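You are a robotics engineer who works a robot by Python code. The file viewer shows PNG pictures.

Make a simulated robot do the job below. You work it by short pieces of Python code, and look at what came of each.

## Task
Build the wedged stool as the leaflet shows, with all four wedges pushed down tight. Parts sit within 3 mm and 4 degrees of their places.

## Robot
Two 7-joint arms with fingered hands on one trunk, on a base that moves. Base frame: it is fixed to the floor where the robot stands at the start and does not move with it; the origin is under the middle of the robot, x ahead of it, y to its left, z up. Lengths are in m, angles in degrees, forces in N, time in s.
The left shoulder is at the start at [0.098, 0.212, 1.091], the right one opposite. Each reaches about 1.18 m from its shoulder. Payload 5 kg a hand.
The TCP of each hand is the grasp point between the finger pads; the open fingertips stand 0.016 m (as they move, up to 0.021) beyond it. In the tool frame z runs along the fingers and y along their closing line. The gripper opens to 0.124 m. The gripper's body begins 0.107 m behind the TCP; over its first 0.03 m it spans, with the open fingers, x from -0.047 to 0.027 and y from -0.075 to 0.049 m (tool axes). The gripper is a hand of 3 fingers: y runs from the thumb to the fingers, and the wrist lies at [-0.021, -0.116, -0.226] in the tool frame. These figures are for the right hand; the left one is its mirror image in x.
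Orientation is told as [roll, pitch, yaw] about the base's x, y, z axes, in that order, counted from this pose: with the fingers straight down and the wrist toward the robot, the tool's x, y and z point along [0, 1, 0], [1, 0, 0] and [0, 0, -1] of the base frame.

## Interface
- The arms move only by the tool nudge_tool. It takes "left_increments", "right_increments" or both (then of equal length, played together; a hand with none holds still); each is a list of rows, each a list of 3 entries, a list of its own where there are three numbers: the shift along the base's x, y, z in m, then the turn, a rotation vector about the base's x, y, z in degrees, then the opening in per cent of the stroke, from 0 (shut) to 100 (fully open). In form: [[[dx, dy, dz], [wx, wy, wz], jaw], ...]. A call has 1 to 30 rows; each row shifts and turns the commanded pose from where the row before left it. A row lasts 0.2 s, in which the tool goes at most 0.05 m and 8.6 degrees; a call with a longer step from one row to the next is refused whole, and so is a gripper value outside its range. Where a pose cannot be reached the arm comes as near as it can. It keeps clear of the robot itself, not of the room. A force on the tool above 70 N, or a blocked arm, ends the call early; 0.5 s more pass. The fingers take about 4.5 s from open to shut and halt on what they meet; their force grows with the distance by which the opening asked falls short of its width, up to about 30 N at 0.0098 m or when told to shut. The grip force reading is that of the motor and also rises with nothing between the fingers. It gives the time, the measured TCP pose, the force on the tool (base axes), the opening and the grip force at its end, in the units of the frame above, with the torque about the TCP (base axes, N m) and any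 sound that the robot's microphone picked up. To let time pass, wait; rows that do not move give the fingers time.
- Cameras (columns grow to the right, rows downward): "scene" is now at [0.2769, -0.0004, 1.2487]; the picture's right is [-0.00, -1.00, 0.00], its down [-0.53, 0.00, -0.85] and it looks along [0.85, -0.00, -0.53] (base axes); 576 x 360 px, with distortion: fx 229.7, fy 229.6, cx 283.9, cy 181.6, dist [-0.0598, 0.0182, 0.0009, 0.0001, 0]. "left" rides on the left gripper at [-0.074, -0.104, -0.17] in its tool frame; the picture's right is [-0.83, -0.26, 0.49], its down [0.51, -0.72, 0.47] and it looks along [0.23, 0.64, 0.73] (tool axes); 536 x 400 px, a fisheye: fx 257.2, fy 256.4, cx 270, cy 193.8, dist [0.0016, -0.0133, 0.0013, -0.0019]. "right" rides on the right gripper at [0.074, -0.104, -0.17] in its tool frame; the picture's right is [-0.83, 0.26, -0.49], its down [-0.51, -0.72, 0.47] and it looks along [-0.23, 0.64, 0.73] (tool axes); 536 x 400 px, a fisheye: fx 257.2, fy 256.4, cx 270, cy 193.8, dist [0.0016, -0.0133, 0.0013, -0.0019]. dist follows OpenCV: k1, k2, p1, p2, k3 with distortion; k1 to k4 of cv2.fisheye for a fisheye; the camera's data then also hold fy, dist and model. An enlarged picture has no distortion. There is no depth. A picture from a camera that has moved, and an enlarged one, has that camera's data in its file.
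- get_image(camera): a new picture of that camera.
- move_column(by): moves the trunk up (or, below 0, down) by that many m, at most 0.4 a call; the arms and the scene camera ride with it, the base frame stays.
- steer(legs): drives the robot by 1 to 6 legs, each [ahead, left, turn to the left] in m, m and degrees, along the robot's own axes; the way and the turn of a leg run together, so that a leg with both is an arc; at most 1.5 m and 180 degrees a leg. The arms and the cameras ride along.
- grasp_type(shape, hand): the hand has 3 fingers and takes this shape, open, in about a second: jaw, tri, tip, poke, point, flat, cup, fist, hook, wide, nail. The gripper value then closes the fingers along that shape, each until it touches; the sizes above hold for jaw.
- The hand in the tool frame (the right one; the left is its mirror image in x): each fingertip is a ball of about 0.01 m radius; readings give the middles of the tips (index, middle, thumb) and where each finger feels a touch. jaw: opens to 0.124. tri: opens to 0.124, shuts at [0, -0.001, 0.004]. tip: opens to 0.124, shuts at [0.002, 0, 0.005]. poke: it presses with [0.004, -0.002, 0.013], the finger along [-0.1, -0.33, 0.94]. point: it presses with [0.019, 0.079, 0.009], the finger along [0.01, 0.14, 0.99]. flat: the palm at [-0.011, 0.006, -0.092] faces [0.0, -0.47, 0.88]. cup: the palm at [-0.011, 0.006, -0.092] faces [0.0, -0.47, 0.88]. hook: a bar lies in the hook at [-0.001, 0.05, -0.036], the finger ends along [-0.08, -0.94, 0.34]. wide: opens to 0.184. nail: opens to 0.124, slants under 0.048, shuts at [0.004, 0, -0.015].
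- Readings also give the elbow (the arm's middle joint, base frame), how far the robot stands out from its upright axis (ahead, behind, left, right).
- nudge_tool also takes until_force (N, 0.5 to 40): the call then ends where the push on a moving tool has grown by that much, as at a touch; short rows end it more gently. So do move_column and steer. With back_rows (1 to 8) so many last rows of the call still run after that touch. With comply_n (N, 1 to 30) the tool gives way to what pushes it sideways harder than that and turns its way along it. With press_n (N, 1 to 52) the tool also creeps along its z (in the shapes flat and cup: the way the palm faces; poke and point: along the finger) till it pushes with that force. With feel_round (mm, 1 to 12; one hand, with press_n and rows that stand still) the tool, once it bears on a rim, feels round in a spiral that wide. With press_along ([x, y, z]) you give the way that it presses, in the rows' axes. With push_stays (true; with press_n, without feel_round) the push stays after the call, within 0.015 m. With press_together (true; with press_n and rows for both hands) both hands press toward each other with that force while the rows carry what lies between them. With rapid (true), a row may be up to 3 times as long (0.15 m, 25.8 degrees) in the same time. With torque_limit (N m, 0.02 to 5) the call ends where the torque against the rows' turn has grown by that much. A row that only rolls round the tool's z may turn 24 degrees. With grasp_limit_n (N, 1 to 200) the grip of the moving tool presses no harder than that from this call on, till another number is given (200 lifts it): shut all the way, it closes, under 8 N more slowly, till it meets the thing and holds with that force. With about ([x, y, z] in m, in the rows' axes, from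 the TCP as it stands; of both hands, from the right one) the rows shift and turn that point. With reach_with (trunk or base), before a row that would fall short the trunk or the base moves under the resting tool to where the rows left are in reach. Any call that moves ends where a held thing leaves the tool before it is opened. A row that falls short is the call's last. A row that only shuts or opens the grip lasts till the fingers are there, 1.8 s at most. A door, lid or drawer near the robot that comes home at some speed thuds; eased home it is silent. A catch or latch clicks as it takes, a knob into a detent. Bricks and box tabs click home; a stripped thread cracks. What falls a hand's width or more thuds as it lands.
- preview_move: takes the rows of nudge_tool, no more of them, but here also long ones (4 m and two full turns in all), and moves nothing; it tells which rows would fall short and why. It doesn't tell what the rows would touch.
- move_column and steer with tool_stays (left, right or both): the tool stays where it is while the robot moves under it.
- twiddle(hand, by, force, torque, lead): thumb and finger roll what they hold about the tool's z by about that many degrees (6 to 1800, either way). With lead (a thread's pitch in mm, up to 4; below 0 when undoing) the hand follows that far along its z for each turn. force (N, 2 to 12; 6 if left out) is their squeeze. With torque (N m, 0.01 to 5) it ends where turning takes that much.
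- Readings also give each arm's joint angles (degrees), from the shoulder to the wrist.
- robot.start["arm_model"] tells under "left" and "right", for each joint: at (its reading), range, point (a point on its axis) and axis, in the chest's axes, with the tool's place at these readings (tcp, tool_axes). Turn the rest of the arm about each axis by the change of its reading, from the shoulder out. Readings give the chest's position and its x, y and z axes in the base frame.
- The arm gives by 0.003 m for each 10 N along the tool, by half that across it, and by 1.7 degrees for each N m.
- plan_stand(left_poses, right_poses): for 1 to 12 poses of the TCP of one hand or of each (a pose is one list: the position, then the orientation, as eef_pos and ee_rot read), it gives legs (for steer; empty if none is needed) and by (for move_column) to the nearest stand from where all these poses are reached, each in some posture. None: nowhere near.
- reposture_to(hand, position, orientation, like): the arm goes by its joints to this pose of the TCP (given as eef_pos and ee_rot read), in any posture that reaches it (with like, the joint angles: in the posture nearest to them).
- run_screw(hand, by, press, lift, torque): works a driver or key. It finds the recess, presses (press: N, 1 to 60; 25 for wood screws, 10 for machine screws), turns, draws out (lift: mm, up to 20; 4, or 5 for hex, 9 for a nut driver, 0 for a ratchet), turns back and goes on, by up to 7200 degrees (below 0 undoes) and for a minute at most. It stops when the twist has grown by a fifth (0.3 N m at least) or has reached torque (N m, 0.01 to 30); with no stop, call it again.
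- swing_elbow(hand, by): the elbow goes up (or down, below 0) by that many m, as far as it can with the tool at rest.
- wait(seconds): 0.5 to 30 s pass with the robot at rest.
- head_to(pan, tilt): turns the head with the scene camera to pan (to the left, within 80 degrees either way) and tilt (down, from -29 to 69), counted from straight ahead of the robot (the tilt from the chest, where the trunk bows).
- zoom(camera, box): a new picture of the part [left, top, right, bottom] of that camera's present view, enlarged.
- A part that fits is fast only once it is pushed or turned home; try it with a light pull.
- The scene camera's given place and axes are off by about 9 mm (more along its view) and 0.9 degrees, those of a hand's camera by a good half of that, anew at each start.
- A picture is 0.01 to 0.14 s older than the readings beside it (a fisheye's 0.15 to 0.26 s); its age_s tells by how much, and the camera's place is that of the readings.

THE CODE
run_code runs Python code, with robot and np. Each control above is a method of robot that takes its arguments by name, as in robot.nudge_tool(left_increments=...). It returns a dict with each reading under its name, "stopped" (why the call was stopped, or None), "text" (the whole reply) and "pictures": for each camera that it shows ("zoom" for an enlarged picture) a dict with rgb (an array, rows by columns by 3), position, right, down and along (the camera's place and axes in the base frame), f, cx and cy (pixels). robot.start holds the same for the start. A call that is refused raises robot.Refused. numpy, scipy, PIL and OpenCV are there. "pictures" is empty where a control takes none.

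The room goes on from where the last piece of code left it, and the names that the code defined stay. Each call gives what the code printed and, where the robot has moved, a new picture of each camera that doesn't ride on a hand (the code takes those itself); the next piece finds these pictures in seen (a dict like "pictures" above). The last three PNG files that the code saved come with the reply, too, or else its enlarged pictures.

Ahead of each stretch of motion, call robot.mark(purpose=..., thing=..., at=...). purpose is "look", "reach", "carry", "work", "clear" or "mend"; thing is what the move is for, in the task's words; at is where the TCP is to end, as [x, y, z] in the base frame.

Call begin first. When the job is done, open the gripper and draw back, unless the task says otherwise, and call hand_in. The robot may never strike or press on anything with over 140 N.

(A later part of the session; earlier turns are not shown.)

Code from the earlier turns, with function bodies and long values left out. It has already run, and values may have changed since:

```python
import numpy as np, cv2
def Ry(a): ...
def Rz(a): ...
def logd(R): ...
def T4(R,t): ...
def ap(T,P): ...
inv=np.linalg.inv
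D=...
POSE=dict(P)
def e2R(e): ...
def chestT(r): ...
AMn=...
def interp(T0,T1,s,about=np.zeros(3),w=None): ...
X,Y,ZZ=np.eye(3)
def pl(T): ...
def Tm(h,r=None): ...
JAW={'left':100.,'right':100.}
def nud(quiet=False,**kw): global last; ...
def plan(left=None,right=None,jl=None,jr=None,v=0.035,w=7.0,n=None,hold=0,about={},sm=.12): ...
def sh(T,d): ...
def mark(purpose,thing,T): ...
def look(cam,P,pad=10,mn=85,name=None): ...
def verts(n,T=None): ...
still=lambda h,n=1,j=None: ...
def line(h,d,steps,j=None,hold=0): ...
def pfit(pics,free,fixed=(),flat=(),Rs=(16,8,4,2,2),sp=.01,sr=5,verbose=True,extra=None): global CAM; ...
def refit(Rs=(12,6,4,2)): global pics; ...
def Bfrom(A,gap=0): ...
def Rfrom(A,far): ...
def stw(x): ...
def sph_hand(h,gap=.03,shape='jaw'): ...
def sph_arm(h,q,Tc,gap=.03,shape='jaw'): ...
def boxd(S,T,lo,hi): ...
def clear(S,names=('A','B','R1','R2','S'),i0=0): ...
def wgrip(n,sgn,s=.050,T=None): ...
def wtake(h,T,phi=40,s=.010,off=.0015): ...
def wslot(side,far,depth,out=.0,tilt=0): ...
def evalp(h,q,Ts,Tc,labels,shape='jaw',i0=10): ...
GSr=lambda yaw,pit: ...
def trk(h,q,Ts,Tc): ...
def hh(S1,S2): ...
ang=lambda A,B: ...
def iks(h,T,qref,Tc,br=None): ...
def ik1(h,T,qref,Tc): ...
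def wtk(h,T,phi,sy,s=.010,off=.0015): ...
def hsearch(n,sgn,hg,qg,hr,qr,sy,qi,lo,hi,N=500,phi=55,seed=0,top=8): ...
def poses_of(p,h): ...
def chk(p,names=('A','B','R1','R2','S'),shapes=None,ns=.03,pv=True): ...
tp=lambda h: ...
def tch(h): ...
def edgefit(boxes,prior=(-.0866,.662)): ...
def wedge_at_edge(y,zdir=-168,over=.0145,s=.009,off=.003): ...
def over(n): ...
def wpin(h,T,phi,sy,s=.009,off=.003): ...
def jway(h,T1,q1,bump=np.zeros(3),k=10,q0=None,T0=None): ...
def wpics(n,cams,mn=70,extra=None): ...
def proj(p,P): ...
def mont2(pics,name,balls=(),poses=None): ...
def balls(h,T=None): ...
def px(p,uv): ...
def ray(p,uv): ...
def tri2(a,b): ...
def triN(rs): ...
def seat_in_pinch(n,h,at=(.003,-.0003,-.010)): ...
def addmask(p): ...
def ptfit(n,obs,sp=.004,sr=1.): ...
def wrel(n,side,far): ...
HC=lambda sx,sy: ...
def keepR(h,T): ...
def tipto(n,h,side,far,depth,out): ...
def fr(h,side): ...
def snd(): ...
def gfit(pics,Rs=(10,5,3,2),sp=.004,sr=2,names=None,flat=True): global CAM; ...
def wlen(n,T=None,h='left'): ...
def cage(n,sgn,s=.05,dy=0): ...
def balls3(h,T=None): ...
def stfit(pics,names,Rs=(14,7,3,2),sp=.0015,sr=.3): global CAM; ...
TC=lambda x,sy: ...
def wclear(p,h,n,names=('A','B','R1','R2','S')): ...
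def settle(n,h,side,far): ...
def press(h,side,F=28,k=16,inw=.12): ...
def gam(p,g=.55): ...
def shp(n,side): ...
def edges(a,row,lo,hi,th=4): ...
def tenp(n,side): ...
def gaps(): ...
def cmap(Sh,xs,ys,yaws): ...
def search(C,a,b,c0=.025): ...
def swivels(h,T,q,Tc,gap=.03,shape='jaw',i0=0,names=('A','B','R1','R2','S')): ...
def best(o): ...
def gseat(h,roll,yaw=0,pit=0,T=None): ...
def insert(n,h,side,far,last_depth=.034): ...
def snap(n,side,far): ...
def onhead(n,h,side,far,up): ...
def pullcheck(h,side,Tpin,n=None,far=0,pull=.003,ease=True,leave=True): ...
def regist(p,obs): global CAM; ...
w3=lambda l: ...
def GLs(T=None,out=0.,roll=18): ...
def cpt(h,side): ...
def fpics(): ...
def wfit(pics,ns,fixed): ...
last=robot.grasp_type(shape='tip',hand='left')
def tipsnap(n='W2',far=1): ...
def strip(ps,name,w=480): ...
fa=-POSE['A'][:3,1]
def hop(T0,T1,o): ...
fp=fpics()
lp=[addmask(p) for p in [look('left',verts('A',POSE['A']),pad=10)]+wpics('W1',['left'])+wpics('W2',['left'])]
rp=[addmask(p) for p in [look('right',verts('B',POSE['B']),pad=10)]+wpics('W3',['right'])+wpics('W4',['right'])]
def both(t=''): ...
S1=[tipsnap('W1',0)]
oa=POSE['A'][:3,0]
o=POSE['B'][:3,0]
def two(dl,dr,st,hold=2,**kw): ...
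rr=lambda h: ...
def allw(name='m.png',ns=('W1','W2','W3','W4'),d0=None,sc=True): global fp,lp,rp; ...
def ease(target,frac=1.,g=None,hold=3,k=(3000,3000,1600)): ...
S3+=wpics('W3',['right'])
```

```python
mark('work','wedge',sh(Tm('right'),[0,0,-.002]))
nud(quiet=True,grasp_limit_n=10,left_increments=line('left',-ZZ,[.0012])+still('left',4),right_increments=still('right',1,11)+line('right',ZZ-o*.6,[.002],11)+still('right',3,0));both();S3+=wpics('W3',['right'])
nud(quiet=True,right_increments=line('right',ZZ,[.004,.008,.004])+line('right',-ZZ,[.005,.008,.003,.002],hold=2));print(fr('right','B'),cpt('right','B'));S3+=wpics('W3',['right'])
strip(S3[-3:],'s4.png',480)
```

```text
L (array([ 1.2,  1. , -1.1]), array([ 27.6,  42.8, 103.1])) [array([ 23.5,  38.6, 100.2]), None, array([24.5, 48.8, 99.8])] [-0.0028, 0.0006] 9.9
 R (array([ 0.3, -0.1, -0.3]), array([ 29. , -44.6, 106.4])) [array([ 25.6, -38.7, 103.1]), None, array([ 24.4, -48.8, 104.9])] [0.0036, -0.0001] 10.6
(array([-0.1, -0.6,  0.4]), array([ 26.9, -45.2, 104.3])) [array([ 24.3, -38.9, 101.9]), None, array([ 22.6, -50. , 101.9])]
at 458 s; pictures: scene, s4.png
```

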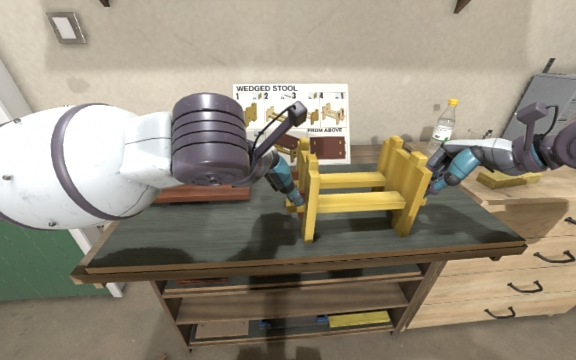

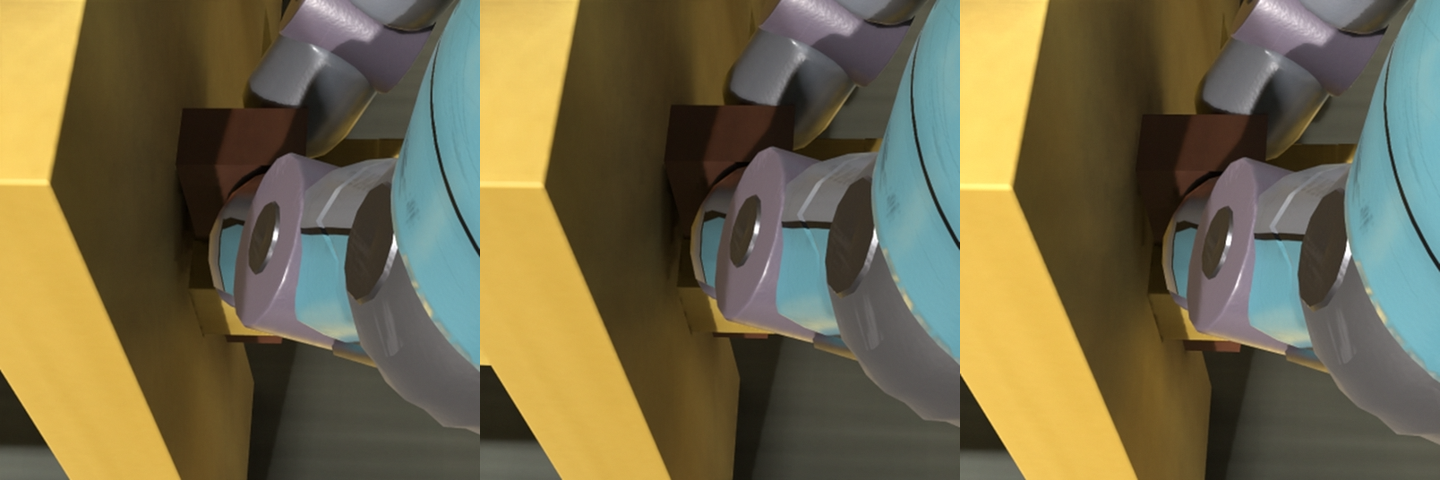

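```python
nud(quiet=True,grasp_limit_n=10,right_increments=still('right',1,12)+line('right',ZZ+o*.2,[.0015,.0015],12)+still('right',3,0));print(fr('right','B'),cpt('right','B'));tch('right');S3+=wpics('W3',['right'])
nud(quiet=True,left_increments=line('left',-ZZ,[.001,.001],hold=2),right_increments=line('right',-ZZ,[.0015,.0015],hold=2));both();S3+=wpics('W3',['right'])
strip(S3[-3:],'s4.png',480)
```

```text
(array([-0.8,  1.1,  0. ]), array([ 29.2, -44.4, 106.9])) [array([ 26.4, -39.4, 104.3]), None, array([ 24. , -50.2, 105.2])]
 tips [[0.0035, 0.0114, 0.0047], [-0.0132, -0.0021, -0.0696], [0.0, -0.0139, 0.0039]] touch [[0.0016, 0.0044, 0.0042], None, [0.002, -0.0067, 0.0038]] gap 0.0067 gf 9.9 F [1.03, 0.92, 0.03] [1.2, 0.2, 0.2] p [0.7611, -0.2486, 0.9773] t 461.5
 L (array([-0.3,  0.1,  3.5]), array([ 28.2,  43.5, 102.4])) [array([24.7, 37.7, 98.8]), None, array([23.7, 48. , 99.6])] [-0.0028, 0.0003] 10.1
 R (array([-1.6,  0.8,  1.3]), array([ 29.3, -44.5, 106.4])) [array([ 26.1, -40.4, 104. ]), None, array([ 23.9, -49.4, 104.4])] [0.0035, 0.0] 9.7
at 462 s; pictures: scene, s4.png
```

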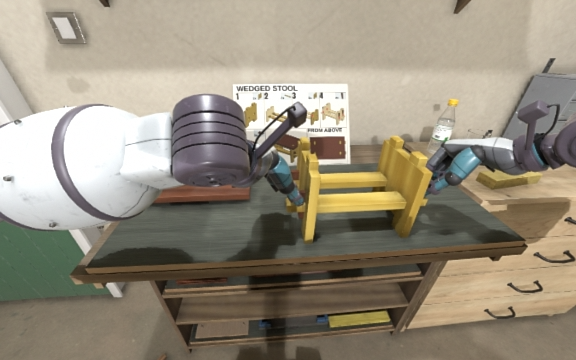

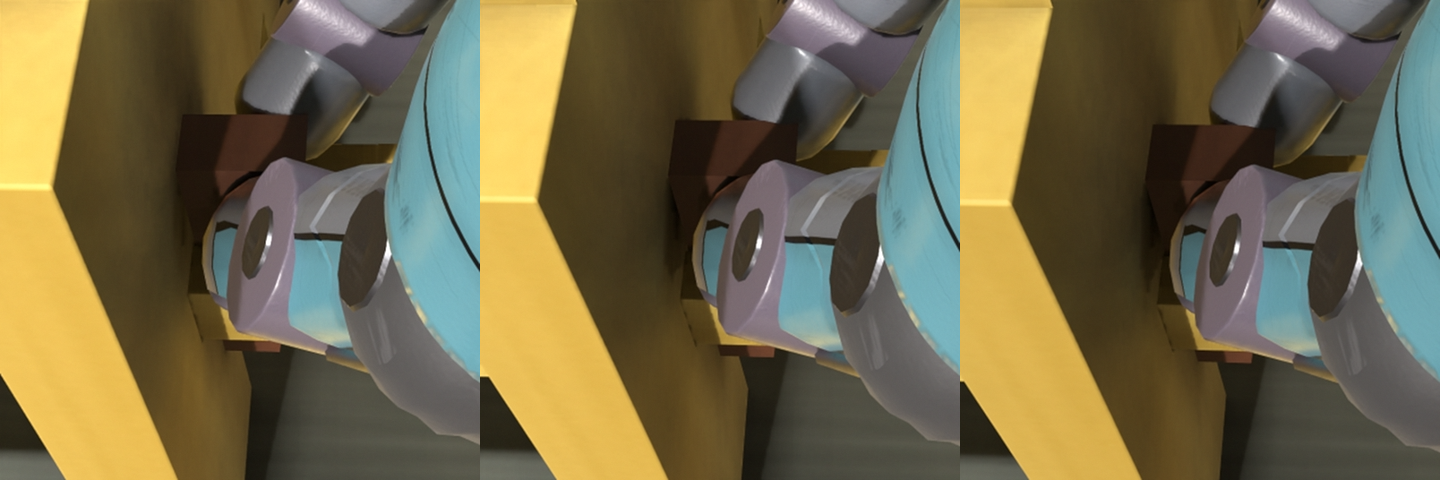

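```python
for g,sl,sr_ in ((20,[.001,.003],[.003,.004]),(26,[.002,.002],[.003,.003]),(30,[.001,.001],[.003,.003])):
    nud(quiet=True,grasp_limit_n=g,left_increments=line('left',-ZZ-oa*.1,sl,hold=2),right_increments=line('right',-ZZ-o*.08,sr_,hold=2));both(g);S1.append(tipsnap('W1',0));S3+=wpics('W3',['right'])
    if max(abs(last[h+'_fingertips'][0][0]-last[h+'_fingertips'][2][0]) for h in JAW)>.011: break
strip(S1[-4:],'s2.png');strip(S3[-4:],'s4.png')
```

```text
20 L (array([ 1. , -2.5,  9.1]), array([ 28.7,  43.3, 101.9])) [array([24.8, 36.2, 98.6]), None, array([23.9, 47. , 99.7])] [-0.0037, 0.0006] 20.2
20 R (array([ 2.9, -1. , 10.6]), array([ 29.8, -44.7, 102.9])) [array([ 24. , -39.6, 103.2]), None, array([ 24.4, -49.2, 101.5])] [0.007, 0.0014] 20.1
26 L (array([-0.8, -3.3, 16.7]), array([ 29.2,  45.3, 101.8])) [array([24.6, 39. , 98. ]), None, array([24.3, 49. , 99.7])] [-0.0037, -0.0008] 26.1
26 R (array([ 2.2,  0.9, 21.5]), array([ 29.3, -46.5, 102.3])) [array([ 25.6, -41.3, 100.5]), None, array([ 24.4, -51.3, 100.9])] [0.0039, 0.0016] 25.6
30 L (array([-1.5, -6.7, 19.8]), array([ 27.9,  45. , 101.6])) [array([24.2, 36.7, 95.5]), None, array([24.6, 50. , 98.9])] [-0.0037, -0.0005] 29.6
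30 R (array([ 2.9,  0.6, 31. ]), array([ 28.6, -44.5, 102. ])) [array([ 23.9, -39. ,  99.9]), None, array([ 24.4, -50.3,  98.3])] [0.0038, 0.0009] 29.8
at 465 s; pictures: scene, s2.png, s4.png
```

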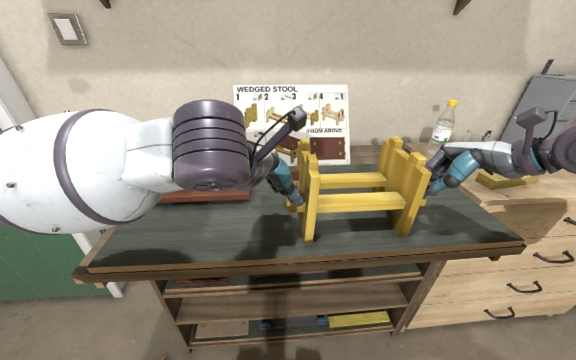

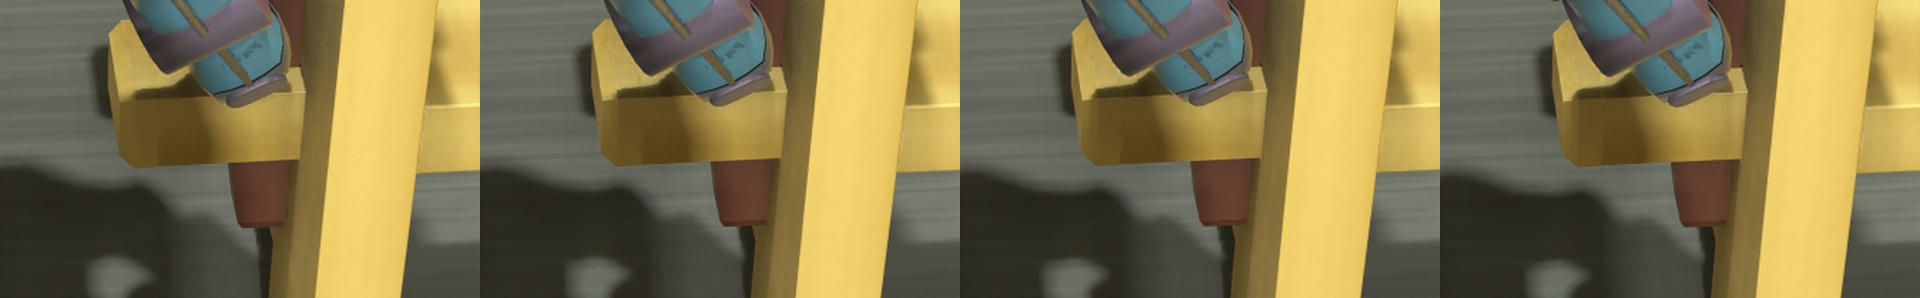

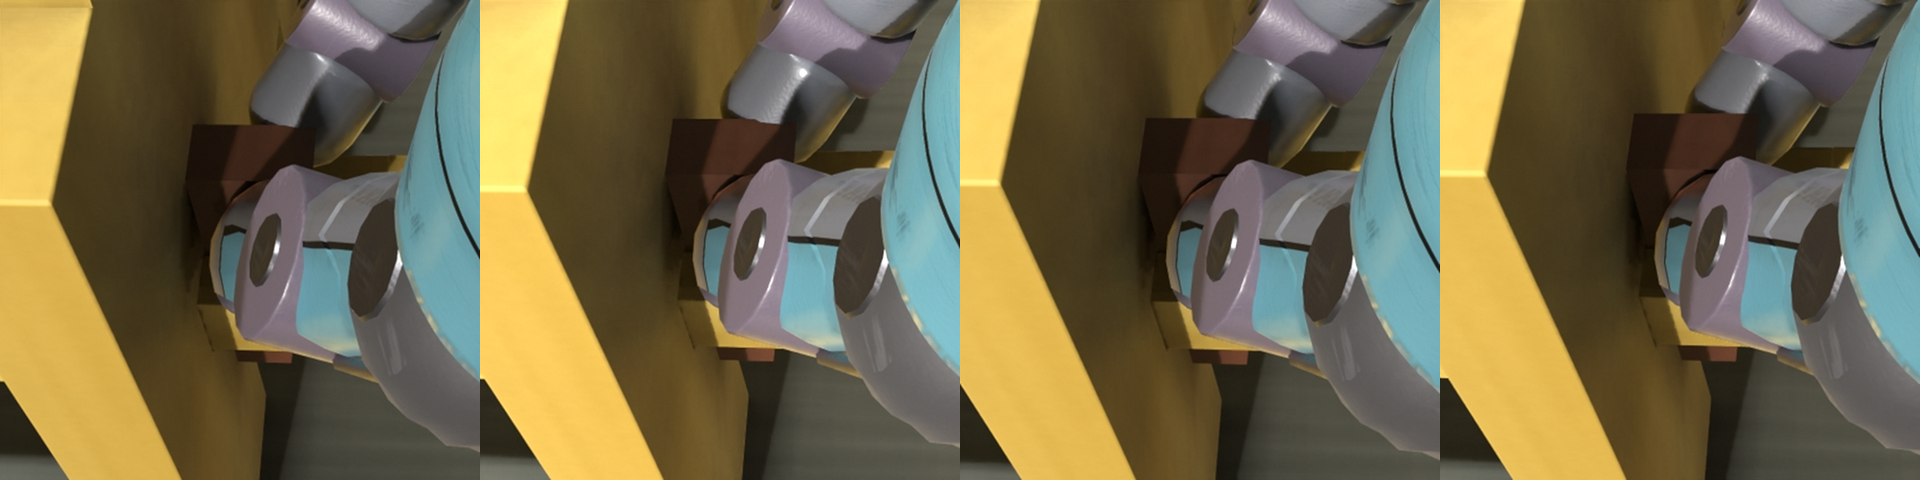

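```python
nud(quiet=True,grasp_limit_n=12,left_increments=line('left',ZZ+oa*.05+fa*.12,[.003,.004,.003],hold=2),right_increments=line('right',ZZ+o*.08,[.004,.008,.005],hold=2));both();S1.append(tipsnap('W1',0));S3+=wpics('W3',['right'])
ease(-1.7,g=10,hold=4);both('pull');S1.append(tipsnap('W1',0));S3+=wpics('W3',['right'])
strip(S1[-3:],'s2.png');strip(S3[-3:],'s4.png')
```

```text
L (array([-2.8,  0.1,  3.2]), array([ 28. ,  43.9, 102.8])) [array([ 23.8,  38.6, 100.1]), None, array([ 24.1,  47.8, 100. ])] [-0.0037, 0.001] 12.9
 R (array([-2. , -0. ,  3.1]), array([ 29.8, -44.6, 103.7])) [array([ 25.3, -39.5, 101.5]), None, array([ 24.8, -50.4, 102.2])] [0.0043, 0.0] 12.5
pull L (array([-0.7,  0.5, -1.2]), array([ 28.2,  43.5, 102.2])) [array([24.7, 38.6, 98.7]), None, array([24.9, 48.4, 99.1])] [-0.0031, 0.0016] 9.9
pull R (array([-0.7,  0.3,  0. ]), array([ 27.8, -43.8, 105.8])) [array([ 23.6, -38.9, 103.5]), None, array([ 23.5, -49.6, 103.4])] [0.0043, 0.0] 10.2
at 468 s; pictures: scene, s2.png, s4.png
```

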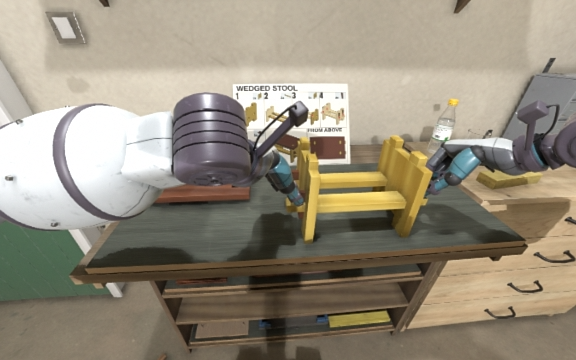

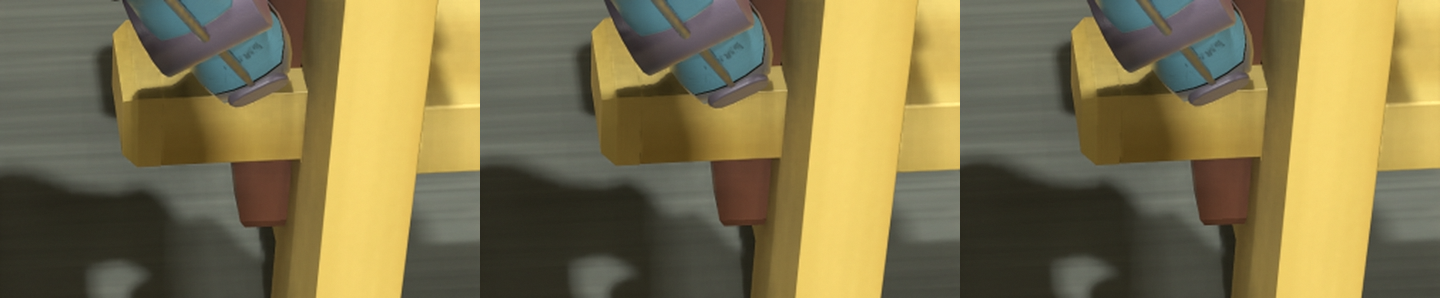

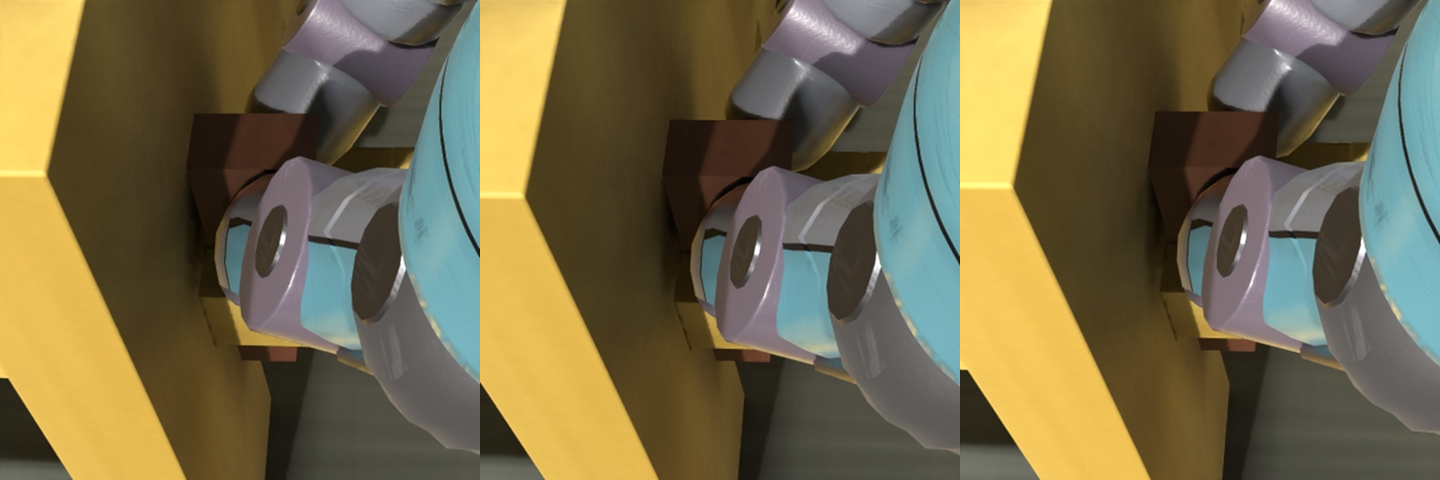

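```python
nud(quiet=True,left_increments=line('left',-ZZ,[.0007])+still('left',1,15));tch('left');S3+=wpics('W3',['right']);print(fr('right','B'))
nud(quiet=True,right_increments=line('right',ZZ,[.0007,.0007],hold=5));print('pull',fr('right','B'),cpt('right','B'));S3+=wpics('W3',['right']);S1.append(tipsnap('W1',0))
strip(S1[-2:],'s2.png');strip(S3[-3:],'s4.png')
```

```text
tips [[-0.0018, 0.0199, 0.0049], [0.0118, -0.0046, -0.0615], [-0.0001, -0.0196, 0.0034]] touch None gap 0.0206 gf 0.1 F None [0.1, 0.0, -0.1] p [0.7353, 0.0274, 0.9732] t 469.4
(array([0.4, 0.1, 0.5]), array([ 27.8, -43.7, 105.7]))
pull (array([-0.6,  0.1,  0.1]), array([ 28.8, -44.1, 106. ])) [array([ 24.9, -39.1, 103. ]), None, array([ 25.5, -50.1, 102.6])]
at 471 s; pictures: scene, s2.png, s4.png
```

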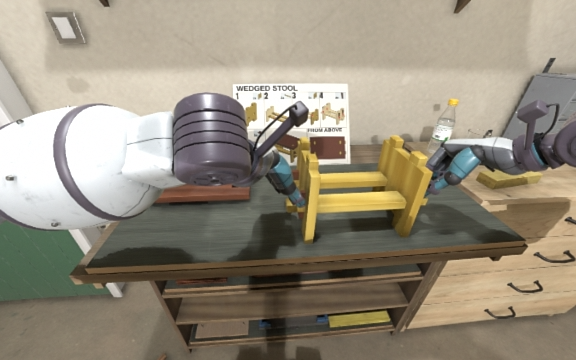

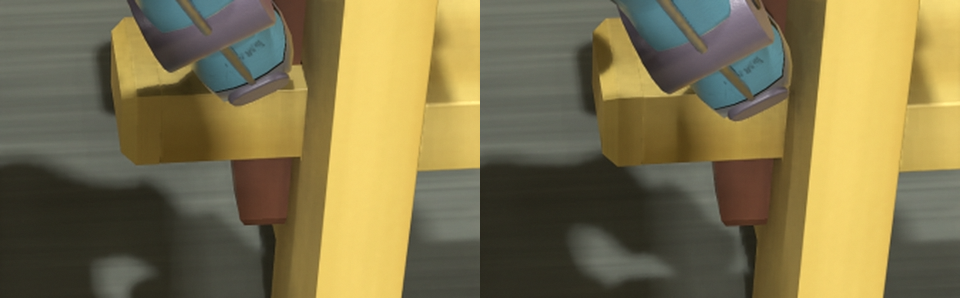

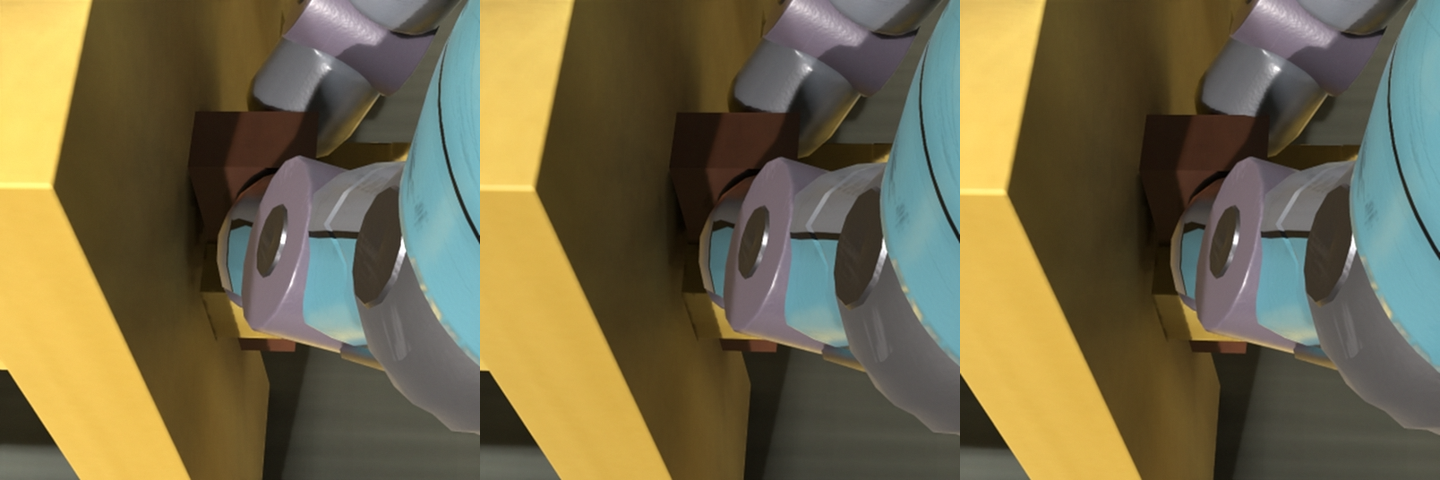

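```python
nud(quiet=True,right_increments=line('right',ZZ,[.001,.001],hold=5));print('pull',fr('right','B'),cpt('right','B'));S3+=wpics('W3',['right']);strip(S3[-3:],'s4.png')
```

```text
pull (array([-1.1,  0.5, -0.1]), array([ 29.5, -44.9, 107.3])) [array([ 25.1, -40. , 104.7]), None, array([ 26.2, -48.9, 103.4])]
at 472 s; pictures: scene, s4.png
```

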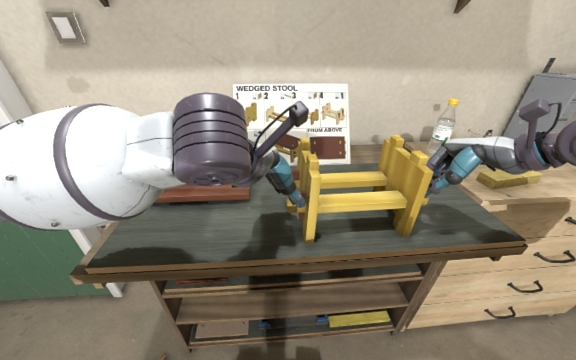

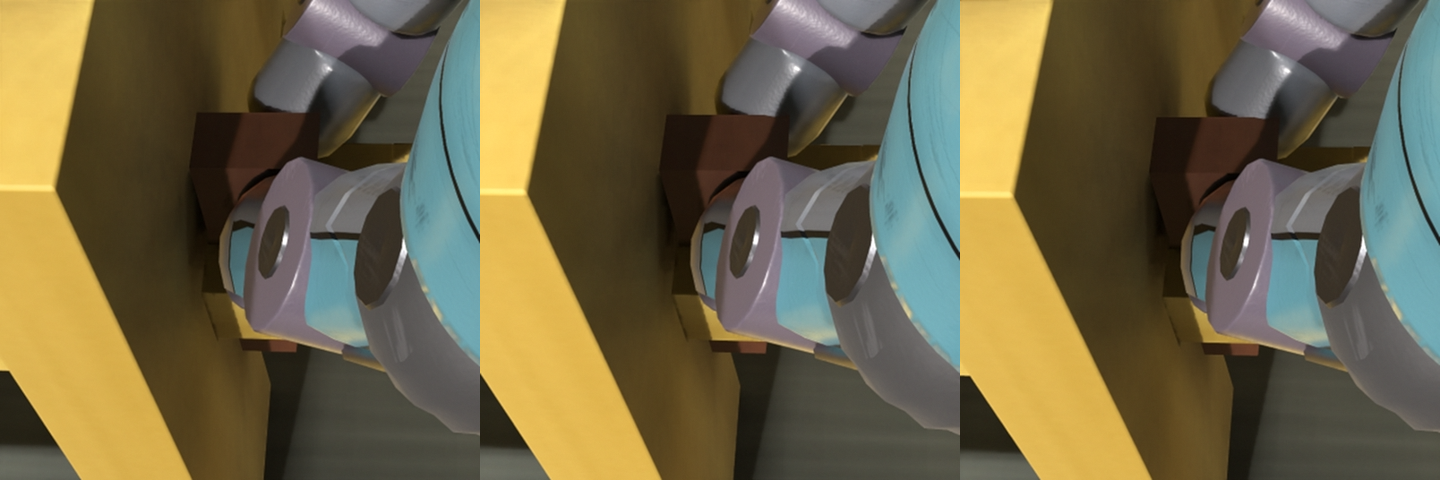

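```python
nud(quiet=True,right_increments=line('right',ZZ-o*.2,[.001,.001],hold=6));print('pull',fr('right','B'),cpt('right','B'));S3+=wpics('W3',['right']);strip([S3[-5]]+S3[-2:],'s4.png',640)
```

```text
pull (array([-0.1, -0.2, -3.3]), array([ 28.6, -44.8, 109.8])) [array([ 24.5, -40.7, 106.3]), None, array([ 25.2, -49.2, 106.3])]
at 474 s; pictures: scene, s4.png
```

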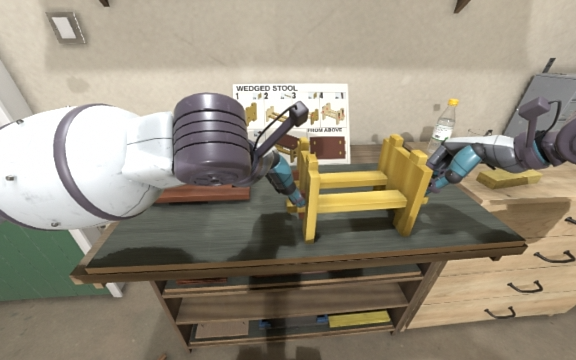

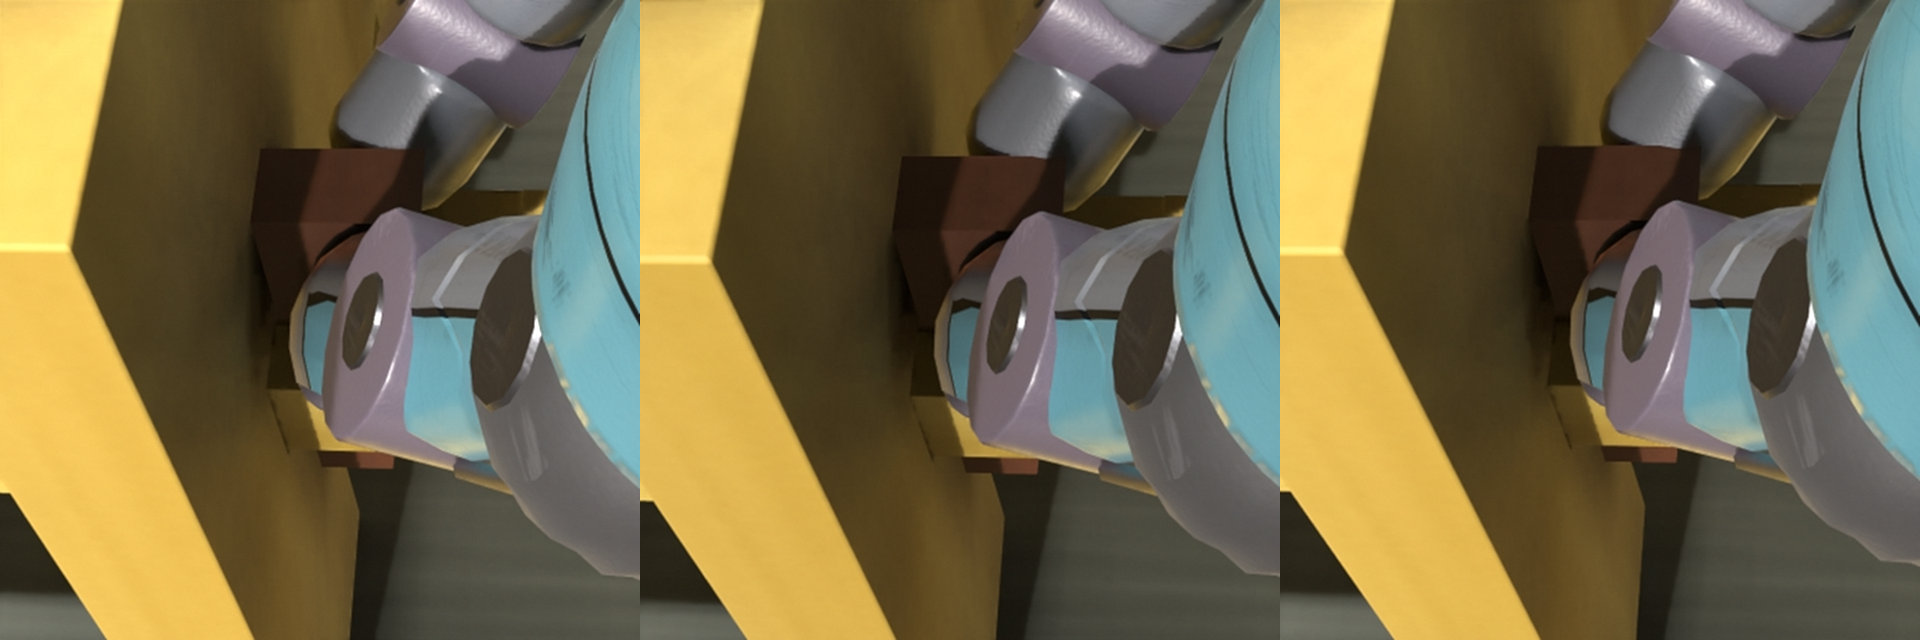

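```python
mark('clear','wedge',sh(Tm('right'),[0,0,-.003]))
nud(quiet=True,right_increments=line('right',-ZZ,[.0015,.0015])+still('right',1,15)+still('right',2,15));tch('right');tch('left')
def wfit(pics,ns,fixed,Rs=(14,8,4,2,2)):
    sf={'W1':('A',0),'W2':('A',1),'W3':('B',0),'W4':('B',1)}
    def ex(P):
        r=[]
        for n in ns:
            R=inv(wslot(*sf[n],0))@P[n];c=ap(R,[-D['w1']/2,0,-.035]);r+=[c[1]/.00005,logd(R[:3,:3])[2]/.3]
        return np.array(r)
    pfit(pics,ns,fixed,Rs=Rs,sp=.003,sr=3,extra=ex,verbose=False)
    for n in ns: wrel(n,*sf[n])
allw()
```

```text
tips [[0.0017, 0.0196, 0.0049], [-0.0128, -0.0053, -0.0579], [0.0001, -0.0198, 0.0043]] touch None gap 0.0181 gf 0.0 F [0.07, 0.33, 0.01] [0.4, -0.7, -0.4] p [0.7618, -0.2473, 0.9778] t 476.2
 tips [[-0.0018, 0.0199, 0.0049], [0.0115, -0.0038, -0.0569], [-0.0001, -0.0196, 0.0034]] touch None gap 0.0205 gf 0.1 F [0.12, -0.19, 0.1] [0.2, -0.5, 0.6] p [0.735, 0.0275, 0.9733] t 476.2
['frame moved [ 0.4 -2.9  0. ] [ 0.  -0.  -0.4]']
R1 A gap at corners [1.21 1.03 1.39 1.21] across,up 0.24 -0.26
R1 B gap at corners [ 0.08 -0.16 -0.04 -0.28] across,up 0.98 -0.76
R2 A gap at corners [0.81 0.59 0.88 0.66] across,up -0.22 -0.32
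R2 B gap at corners [0.59 0.4  0.59 0.4 ] across,up -0.38 -0.47
side spacing at tenons, feet [217.98 218.1  222.25 222.37]
W1 tip (out,across,up) mm [ -0.   -0.6 -44.8] head [-0.1  0.6 25.7] rot [-1.  -0.1 -0.1]
W2 tip (out,across,up) mm [ -0.1  -0.9 -46.6] head [-0.   0.8 23.9] rot [-1.4  0.  -0. ]
W3 tip (out,across,up) mm [  0.7  -1.2 -47.6] head [-0.   1.2 22.9] rot [-2.  -0.6 -0. ]
W4 tip (out,across,up) mm [  0.   -0.5 -44.4] head [-0.   0.5 26.1] rot [-0.8 -0.  -0. ]
at 476 s; pictures: scene, m.png
```

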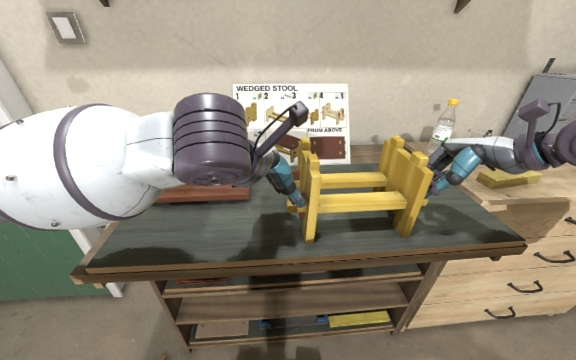

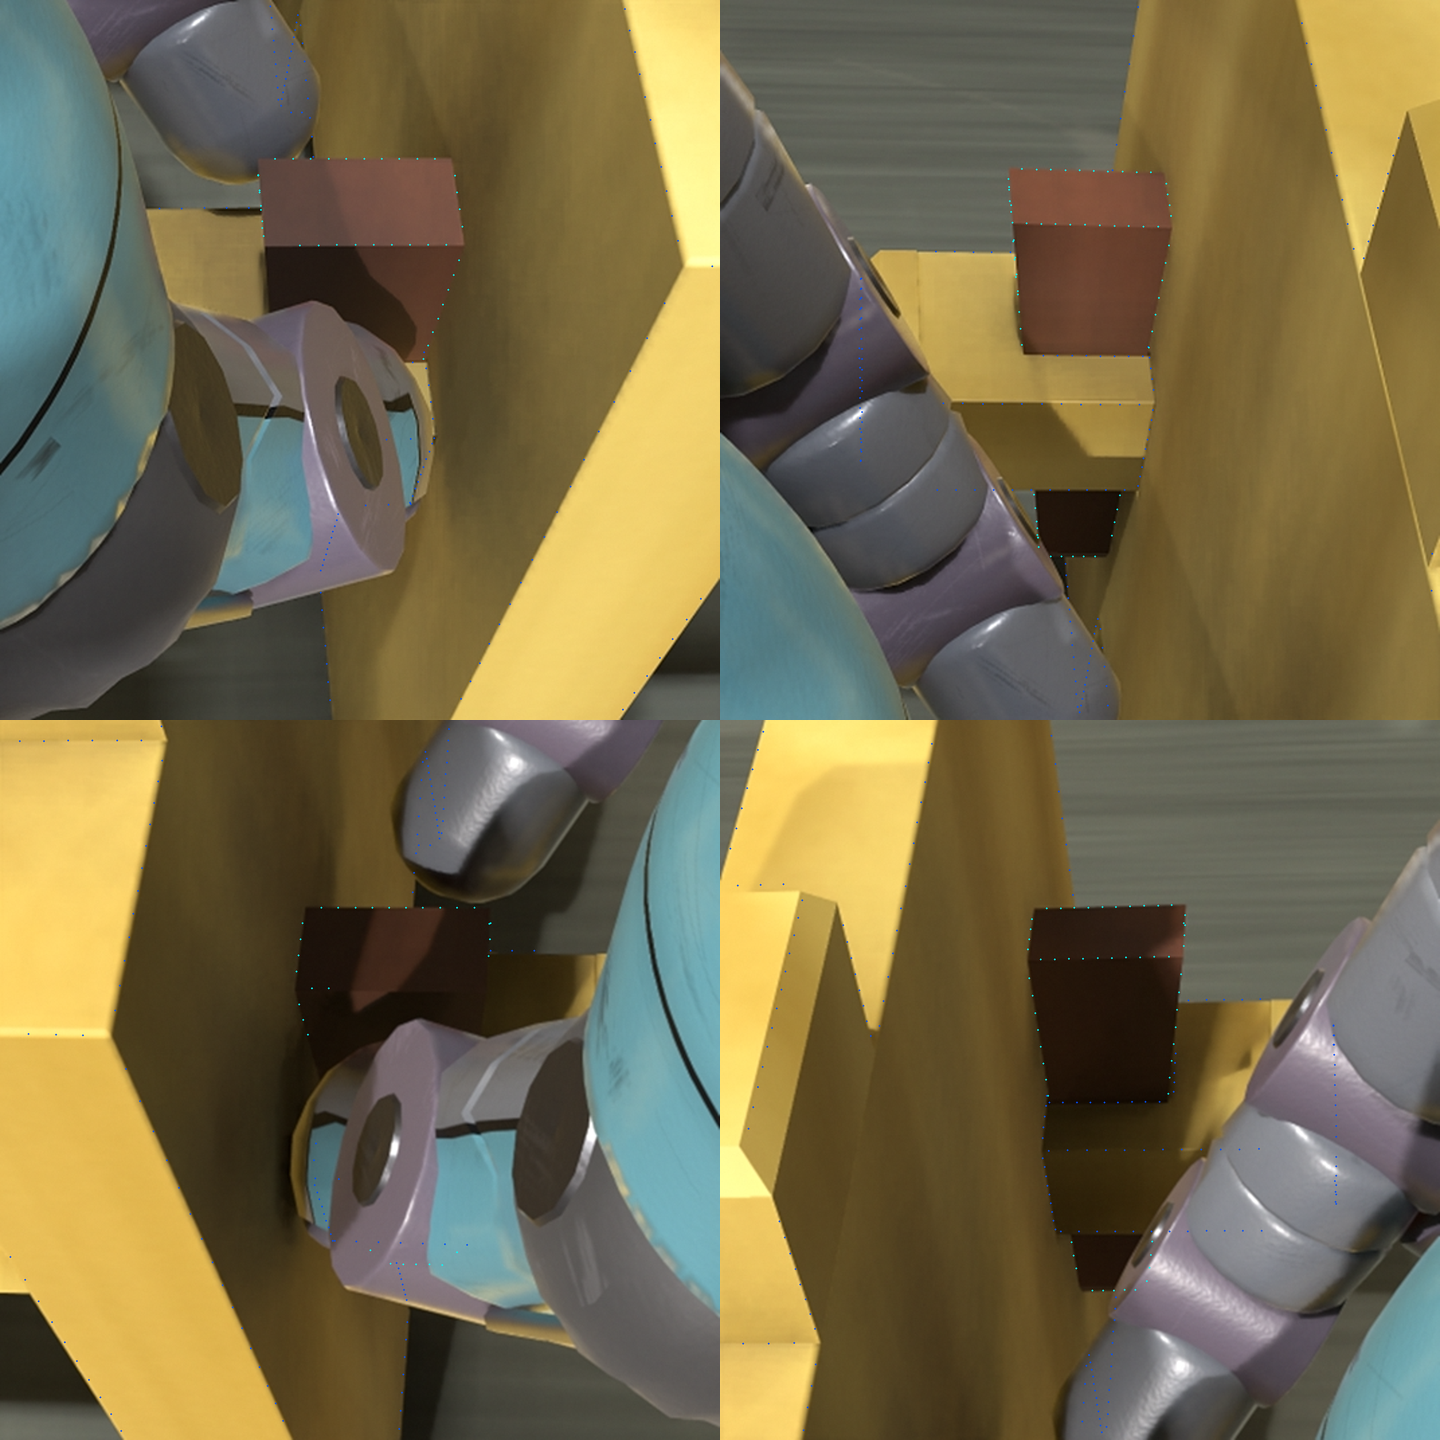

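```python
T=gseat('right',0,60,30);print(T.round(3));print(ap(T,[[0,.072,.004],[0,-.072,.002],[-.021,-.116,-.226]]).round(3))
```

```text
[[-0.906  0.367 -0.212  0.941]
 [ 0.424  0.784 -0.453  0.139]
 [ 0.    -0.5   -0.866  0.896]
 [ 0.     0.     0.     1.   ]]
[[0.966 0.193 0.856]
 [0.914 0.081 0.93 ]
 [0.965 0.141 1.15 ]]
at 476 s; pictures: none, as the robot has not moved
```

```python
print(AMn['right']['rg'])
Tc=chestT(last);qr0=np.array(last['right_joint angles'],float);ql0=np.array(last['left_joint angles'],float)
def GP(h,T=None,pit=35,tilt=0,yaw=90,out=0.,gap=.124):
    """finger pads on the end face; tilt>0: fingers point forward"""
    T=POSE['S'] if T is None else T;sg=1 if h=='left' else -1
    R=Rz(-90)@Ry(-tilt)@e2R([0,pit,sg*yaw]);t=np.array([[-sg*.009,gap/2+.009,.004],[sg*.016,gap/2+.010,.005]])@R.T
    return T@T4(R,[sg*(D['SL']+out+.0085-(sg*t[:,0]).min()),-t[:,1].mean(),-t[:,2].mean()])
for yaw in (90,70,45):
  for pit in (25,40,55):
    for tilt in (0,12,24):
        T=GP('right',None,pit,tilt,yaw);s=ik1('right',T,qr0,Tc)
        if s is None: print(yaw,pit,tilt,'no');continue
        o_=swivels('right',T,s[0],Tc,.124,'jaw',0,('A','B','R1','R2'));print(yaw,pit,tilt,best(o_))
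```

```text
[[ -66.  170.]
 [ -23.  147.]
 [-147.  147.]
 [   2.  144.]
 [-164.  164.]
 [-115.  115.]
 [-172.  172.]]
90 25 0 ((0.028, 'A', 23), 1.12, 8, [129, 1, -84, 60, 82, -107, 142])
90 25 12 ((0.027, 'A', 23), 1.13, 15, [130, 7, -86, 74, 76, -100, 152])
90 25 24 ((0.026, 'A', 23), 1.16, 10, [134, 10, -95, 85, 72, -91, 162])
90 40 0 ((0.029, 'B', 26), 1.12, 19, [129, 10, -83, 66, 92, -96, 142])
90 40 12 ((0.031, 'A', 22), 1.12, 22, [129, 15, -84, 80, 83, -89, 150])
90 40 24 ((0.025, 'A', 21), 1.14, 13, [132, 19, -91, 92, 75, -79, 159])
90 55 0 ((0.047, 'B', 25), 1.14, 34, [132, 18, -90, 71, 107, -80, 138])
90 55 12 ((0.028, 'B', 24), 1.12, 27, [128, 23, -85, 84, 92, -75, 145])
90 55 24 ((0.03, 'A', 16), 1.12, 20, [129, 27, -88, 95, 80, -67, 152])
70 25 0 ((0.036, 'A', 23), 1.14, 14, [132, 5, -88, 67, 85, -101, 125])
70 25 12 ((0.034, 'A', 23), 1.16, 21, [134, 10, -92, 80, 78, -94, 135])
70 25 24 ((0.02, 'A', 22), 1.16, 26, [134, 13, -95, 90, 68, -89, 145])
70 40 0 ((0.027, 'B', 26), 1.12, 18, [129, 10, -82, 66, 92, -97, 122])
70 40 12 ((0.034, 'A', 21), 1.13, 26, [130, 16, -85, 80, 85, -89, 129])
70 40 24 ((0.02, 'A', 21), 1.13, 33, [130, 20, -88, 92, 74, -82, 137])
70 55 0 ((0.022, 'B', 25), 1.12, 25, [129, 15, -84, 64, 106, -90, 116])
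70 55 12 ((0.039, 'B', 25), 1.13, 36, [130, 21, -87, 79, 99, -79, 121])
70 55 24 ((0.033, 'A', 16), 1.14, 38, [132, 25, -91, 90, 89, -68, 127])
45 25 0 ((0.031, 'A', 23), 1.13, 16, [130, 10, -85, 74, 81, -99, 103])
45 25 12 ((0.026, 'A', 22), 1.14, 23, [132, 14, -90, 86, 74, -92, 112])
45 25 24 ((0.026, 'A', 21), 1.2, 30, [140, 16, -103, 96, 69, -80, 126])
45 40 0 ((0.029, 'B', 26), 1.12, 17, [129, 11, -83, 66, 93, -98, 95])
45 40 12 ((0.036, 'A', 21), 1.13, 26, [130, 16, -86, 80, 86, -89, 103])
45 40 24 ((0.027, 'A', 21), 1.14, 34, [132, 20, -90, 91, 77, -81, 112])
45 55 0 ((0.022, 'B', 26), 1.11, 15, [128, 10, -81, 54, 104, -100, 87])
45 55 12 ((0.026, 'B', 25), 1.12, 26, [129, 17, -84, 71, 99, -89, 93])
45 55 24 ((0.04, 'B', 24), 1.13, 37, [130, 22, -87, 84, 91, -78, 99])
at 476 s; pictures: none, as the robot has not moved
```

```python
def seat_home(up=0.):
    a=ap(POSE['A'],[[0,s*D['ty'],D['H']+.01] for s in(1,-1)]);b=ap(POSE['B'],[[0,s*D['ty'],D['H']+.01] for s in(-1,1)]);x=(a.mean(0)-b.mean(0));x[2]=0;x/=np.linalg.norm(x)
    c=np.r_[a,b].mean(0);c[2]=D['zt']+D['H']+D['ST']/2+up;return T4(np.c_[x,np.cross(ZZ,x),ZZ],c)
print(POSE['S'].round(3));SH=seat_home(.03);print(SH.round(4))
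for pit in (35,45,55):
  for tilt in (5,12,20):
    T=GP('right',SH,pit,tilt,90);s=ik1('right',T,[130,40,-86,100,87,-85,147],Tc)
    if s is None: print(pit,tilt,'no');continue
    o_=swivels('right',T,s[0],Tc,.124,'jaw',0,('A','B','R1','R2'));print(pit,tilt,s[0].round(),round(s[1]),[(a[1],a[2]) for a in o_][::2])
for roll in (10,18,28):
    T=GLs(SH,0,roll);s=ik1('left',T,ql0,Tc);o_=swivels('left',T,s[0],Tc,.074,'jaw',0,('A','B','R1','R2'));print(roll,s[0].round(),round(s[1]),[(a[1],a[2]) for a in o_][::2])
```

```text
[[-0.087 -0.996  0.     0.926]
 [ 0.996 -0.087  0.     0.301]
 [ 0.     0.     1.     0.891]
 [ 0.     0.     0.     1.   ]]
[[-0.0924 -0.9957  0.      0.7917]
 [ 0.9957 -0.0924  0.     -0.1087]
 [ 0.      0.      1.      1.0789]
 [ 0.      0.      0.      1.    ]]
35 5 [ 153.   54.  -92.   99.  104. -105.  130.] 10 [(1.2, 6), (1.23, 10), (1.28, 4)]
35 12 [ 149.   58.  -86.  105.   99. -102.  133.] 13 [(1.16, 5), (1.21, 13), (1.23, 14)]
35 20 [145.  61. -80. 111.  93. -98. 135.] 17 [(1.11, 5), (1.16, 13), (1.18, 17), (1.23, 11)]
45 5 [ 149.   58.  -87.   97.  109. -102.  127.] 13 [(1.16, 6), (1.21, 13), (1.23, 14)]
45 12 [145.  61. -81. 103. 104. -99. 129.] 16 [(1.11, 5), (1.16, 13), (1.18, 16), (1.23, 11)]
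45 20 [140.  65. -75. 109.  99. -94. 130.] 21 [(1.06, 5), (1.11, 14), (1.16, 21), (1.18, 23), (1.22, 9)]
55 5 [144.  61. -81.  94. 114. -99. 124.] 16 [(1.11, 5), (1.16, 13), (1.18, 16), (1.23, 12)]
55 12 [140.  64. -76. 100. 110. -95. 124.] 20 [(1.07, 5), (1.12, 13), (1.16, 20), (1.18, 23), (1.22, 9)]
55 20 [135.  68. -70. 106. 106. -90. 124.] 25 [(1.02, 4), (1.07, 14), (1.12, 22), (1.14, 25), (1.17, 21), (1.21, 7)]
10 [142.  37. -82. 117.  73. -91.  92.] 24 [(1.1, 8), (1.18, 19), (1.22, 24), (1.29, 14)]
18 [137.  40. -77. 119.  71. -87.  94.] 25 [(1.03, 7), (1.11, 18), (1.18, 25), (1.22, 25), (1.29, 12)]
28 [131.  44. -71. 122.  67. -81.  98.] 22 [(0.95, 8), (1.02, 19), (1.1, 22), (1.14, 22), (1.21, 22), (1.28, 11)]
at 476 s; pictures: none, as the robot has not moved
```

```python
sp=[look('scene',verts('S',POSE['S']),pad=4,mn=70)]
PIT,TILT=45,14
for h in JAW:
    for T in (POSE['S'],SH):
        G=GP(h,T,PIT,TILT);s=ik1(h,G,[130,40,-86,100,87,-85,147 if h=='right' else 0],Tc);print(h,np.round(pl(G),3),s[0].round(),round(s[1]))
oa=POSE['A'][:3,0];o=POSE['B'][:3,0]
PR=sh(GP('right',None,PIT,TILT,out=.015),[0,0,.06]);PL=sh(GP('left',None,PIT,TILT,out=.015),[0,0,.06])
R0_,L0_=Tm('right'),Tm('left')
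def at(T,p): U=T.copy();U[:3,3]=p;return U
wr=[sh(R0_,o*.02+[0,0,.04]),at(interp(R0_,PR,.22),[.79,-.275,1.085]),at(interp(R0_,PR,.6),[.86,-.17,1.145]),at(interp(R0_,PR,.88),[.915,.03,1.13]),at(PR,[.928,.17,1.06]),PR]
wl=[sh(L0_,oa*.02+[0,0,.04]),at(interp(L0_,PL,.15),[.76,.12,1.04]),at(interp(L0_,PL,.6),[.84,.28,1.04]),PL]
p=plan(left=wl,right=wr,jl=100,jr=100,hold=3,v=.04)
for h in JAW:
    for i in range(4): p[h+'_increments'][i][2]=15
chk(p)
```

```text
left [  0.907   0.411   0.944 -19.423  43.322  81.406] [128.  63. -83.  93.  90. -83. 124.] 32
left [  0.772   0.001   1.132 -19.423  43.322  81.704] [153.  33. -89. 107. 104. -88. 170.] 2
right [  0.926   0.189   0.944  19.423  43.322 -71.395] [130.  18. -87.  84.  86. -81. 150.] 22
right [  0.792  -0.22    1.132  19.423  43.322 -71.096] [144.  62. -79. 104. 103. -98. 129.] 17
left clear (0.007, 'A', 10, 0) err 0.000 margin 11 q [122.  62. -68.  90.  88. -93. 122.] gap 0.124
right clear (0.003, 'B', 10, 0) err 0.000 margin 23 q [137.  19. -89.  83.  92. -82. 148.] gap 0.124
hands (0.122, 10, 10, 22) rows 24
24 rows; preview: every row is in reach
left fingertips at the last pose, as now bent (base frame): [[0.911, 0.436, 0.988], [0.881, 0.46, 1.043], [0.905, 0.407, 1.015]]
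right fingertips at the last pose, as now bent (base frame): [[0.934, 0.164, 0.988], [0.907, 0.136, 1.044], [0.922, 0.191, 1.015]]
at 476 s; pictures: scene, 1536_zoom.png
```

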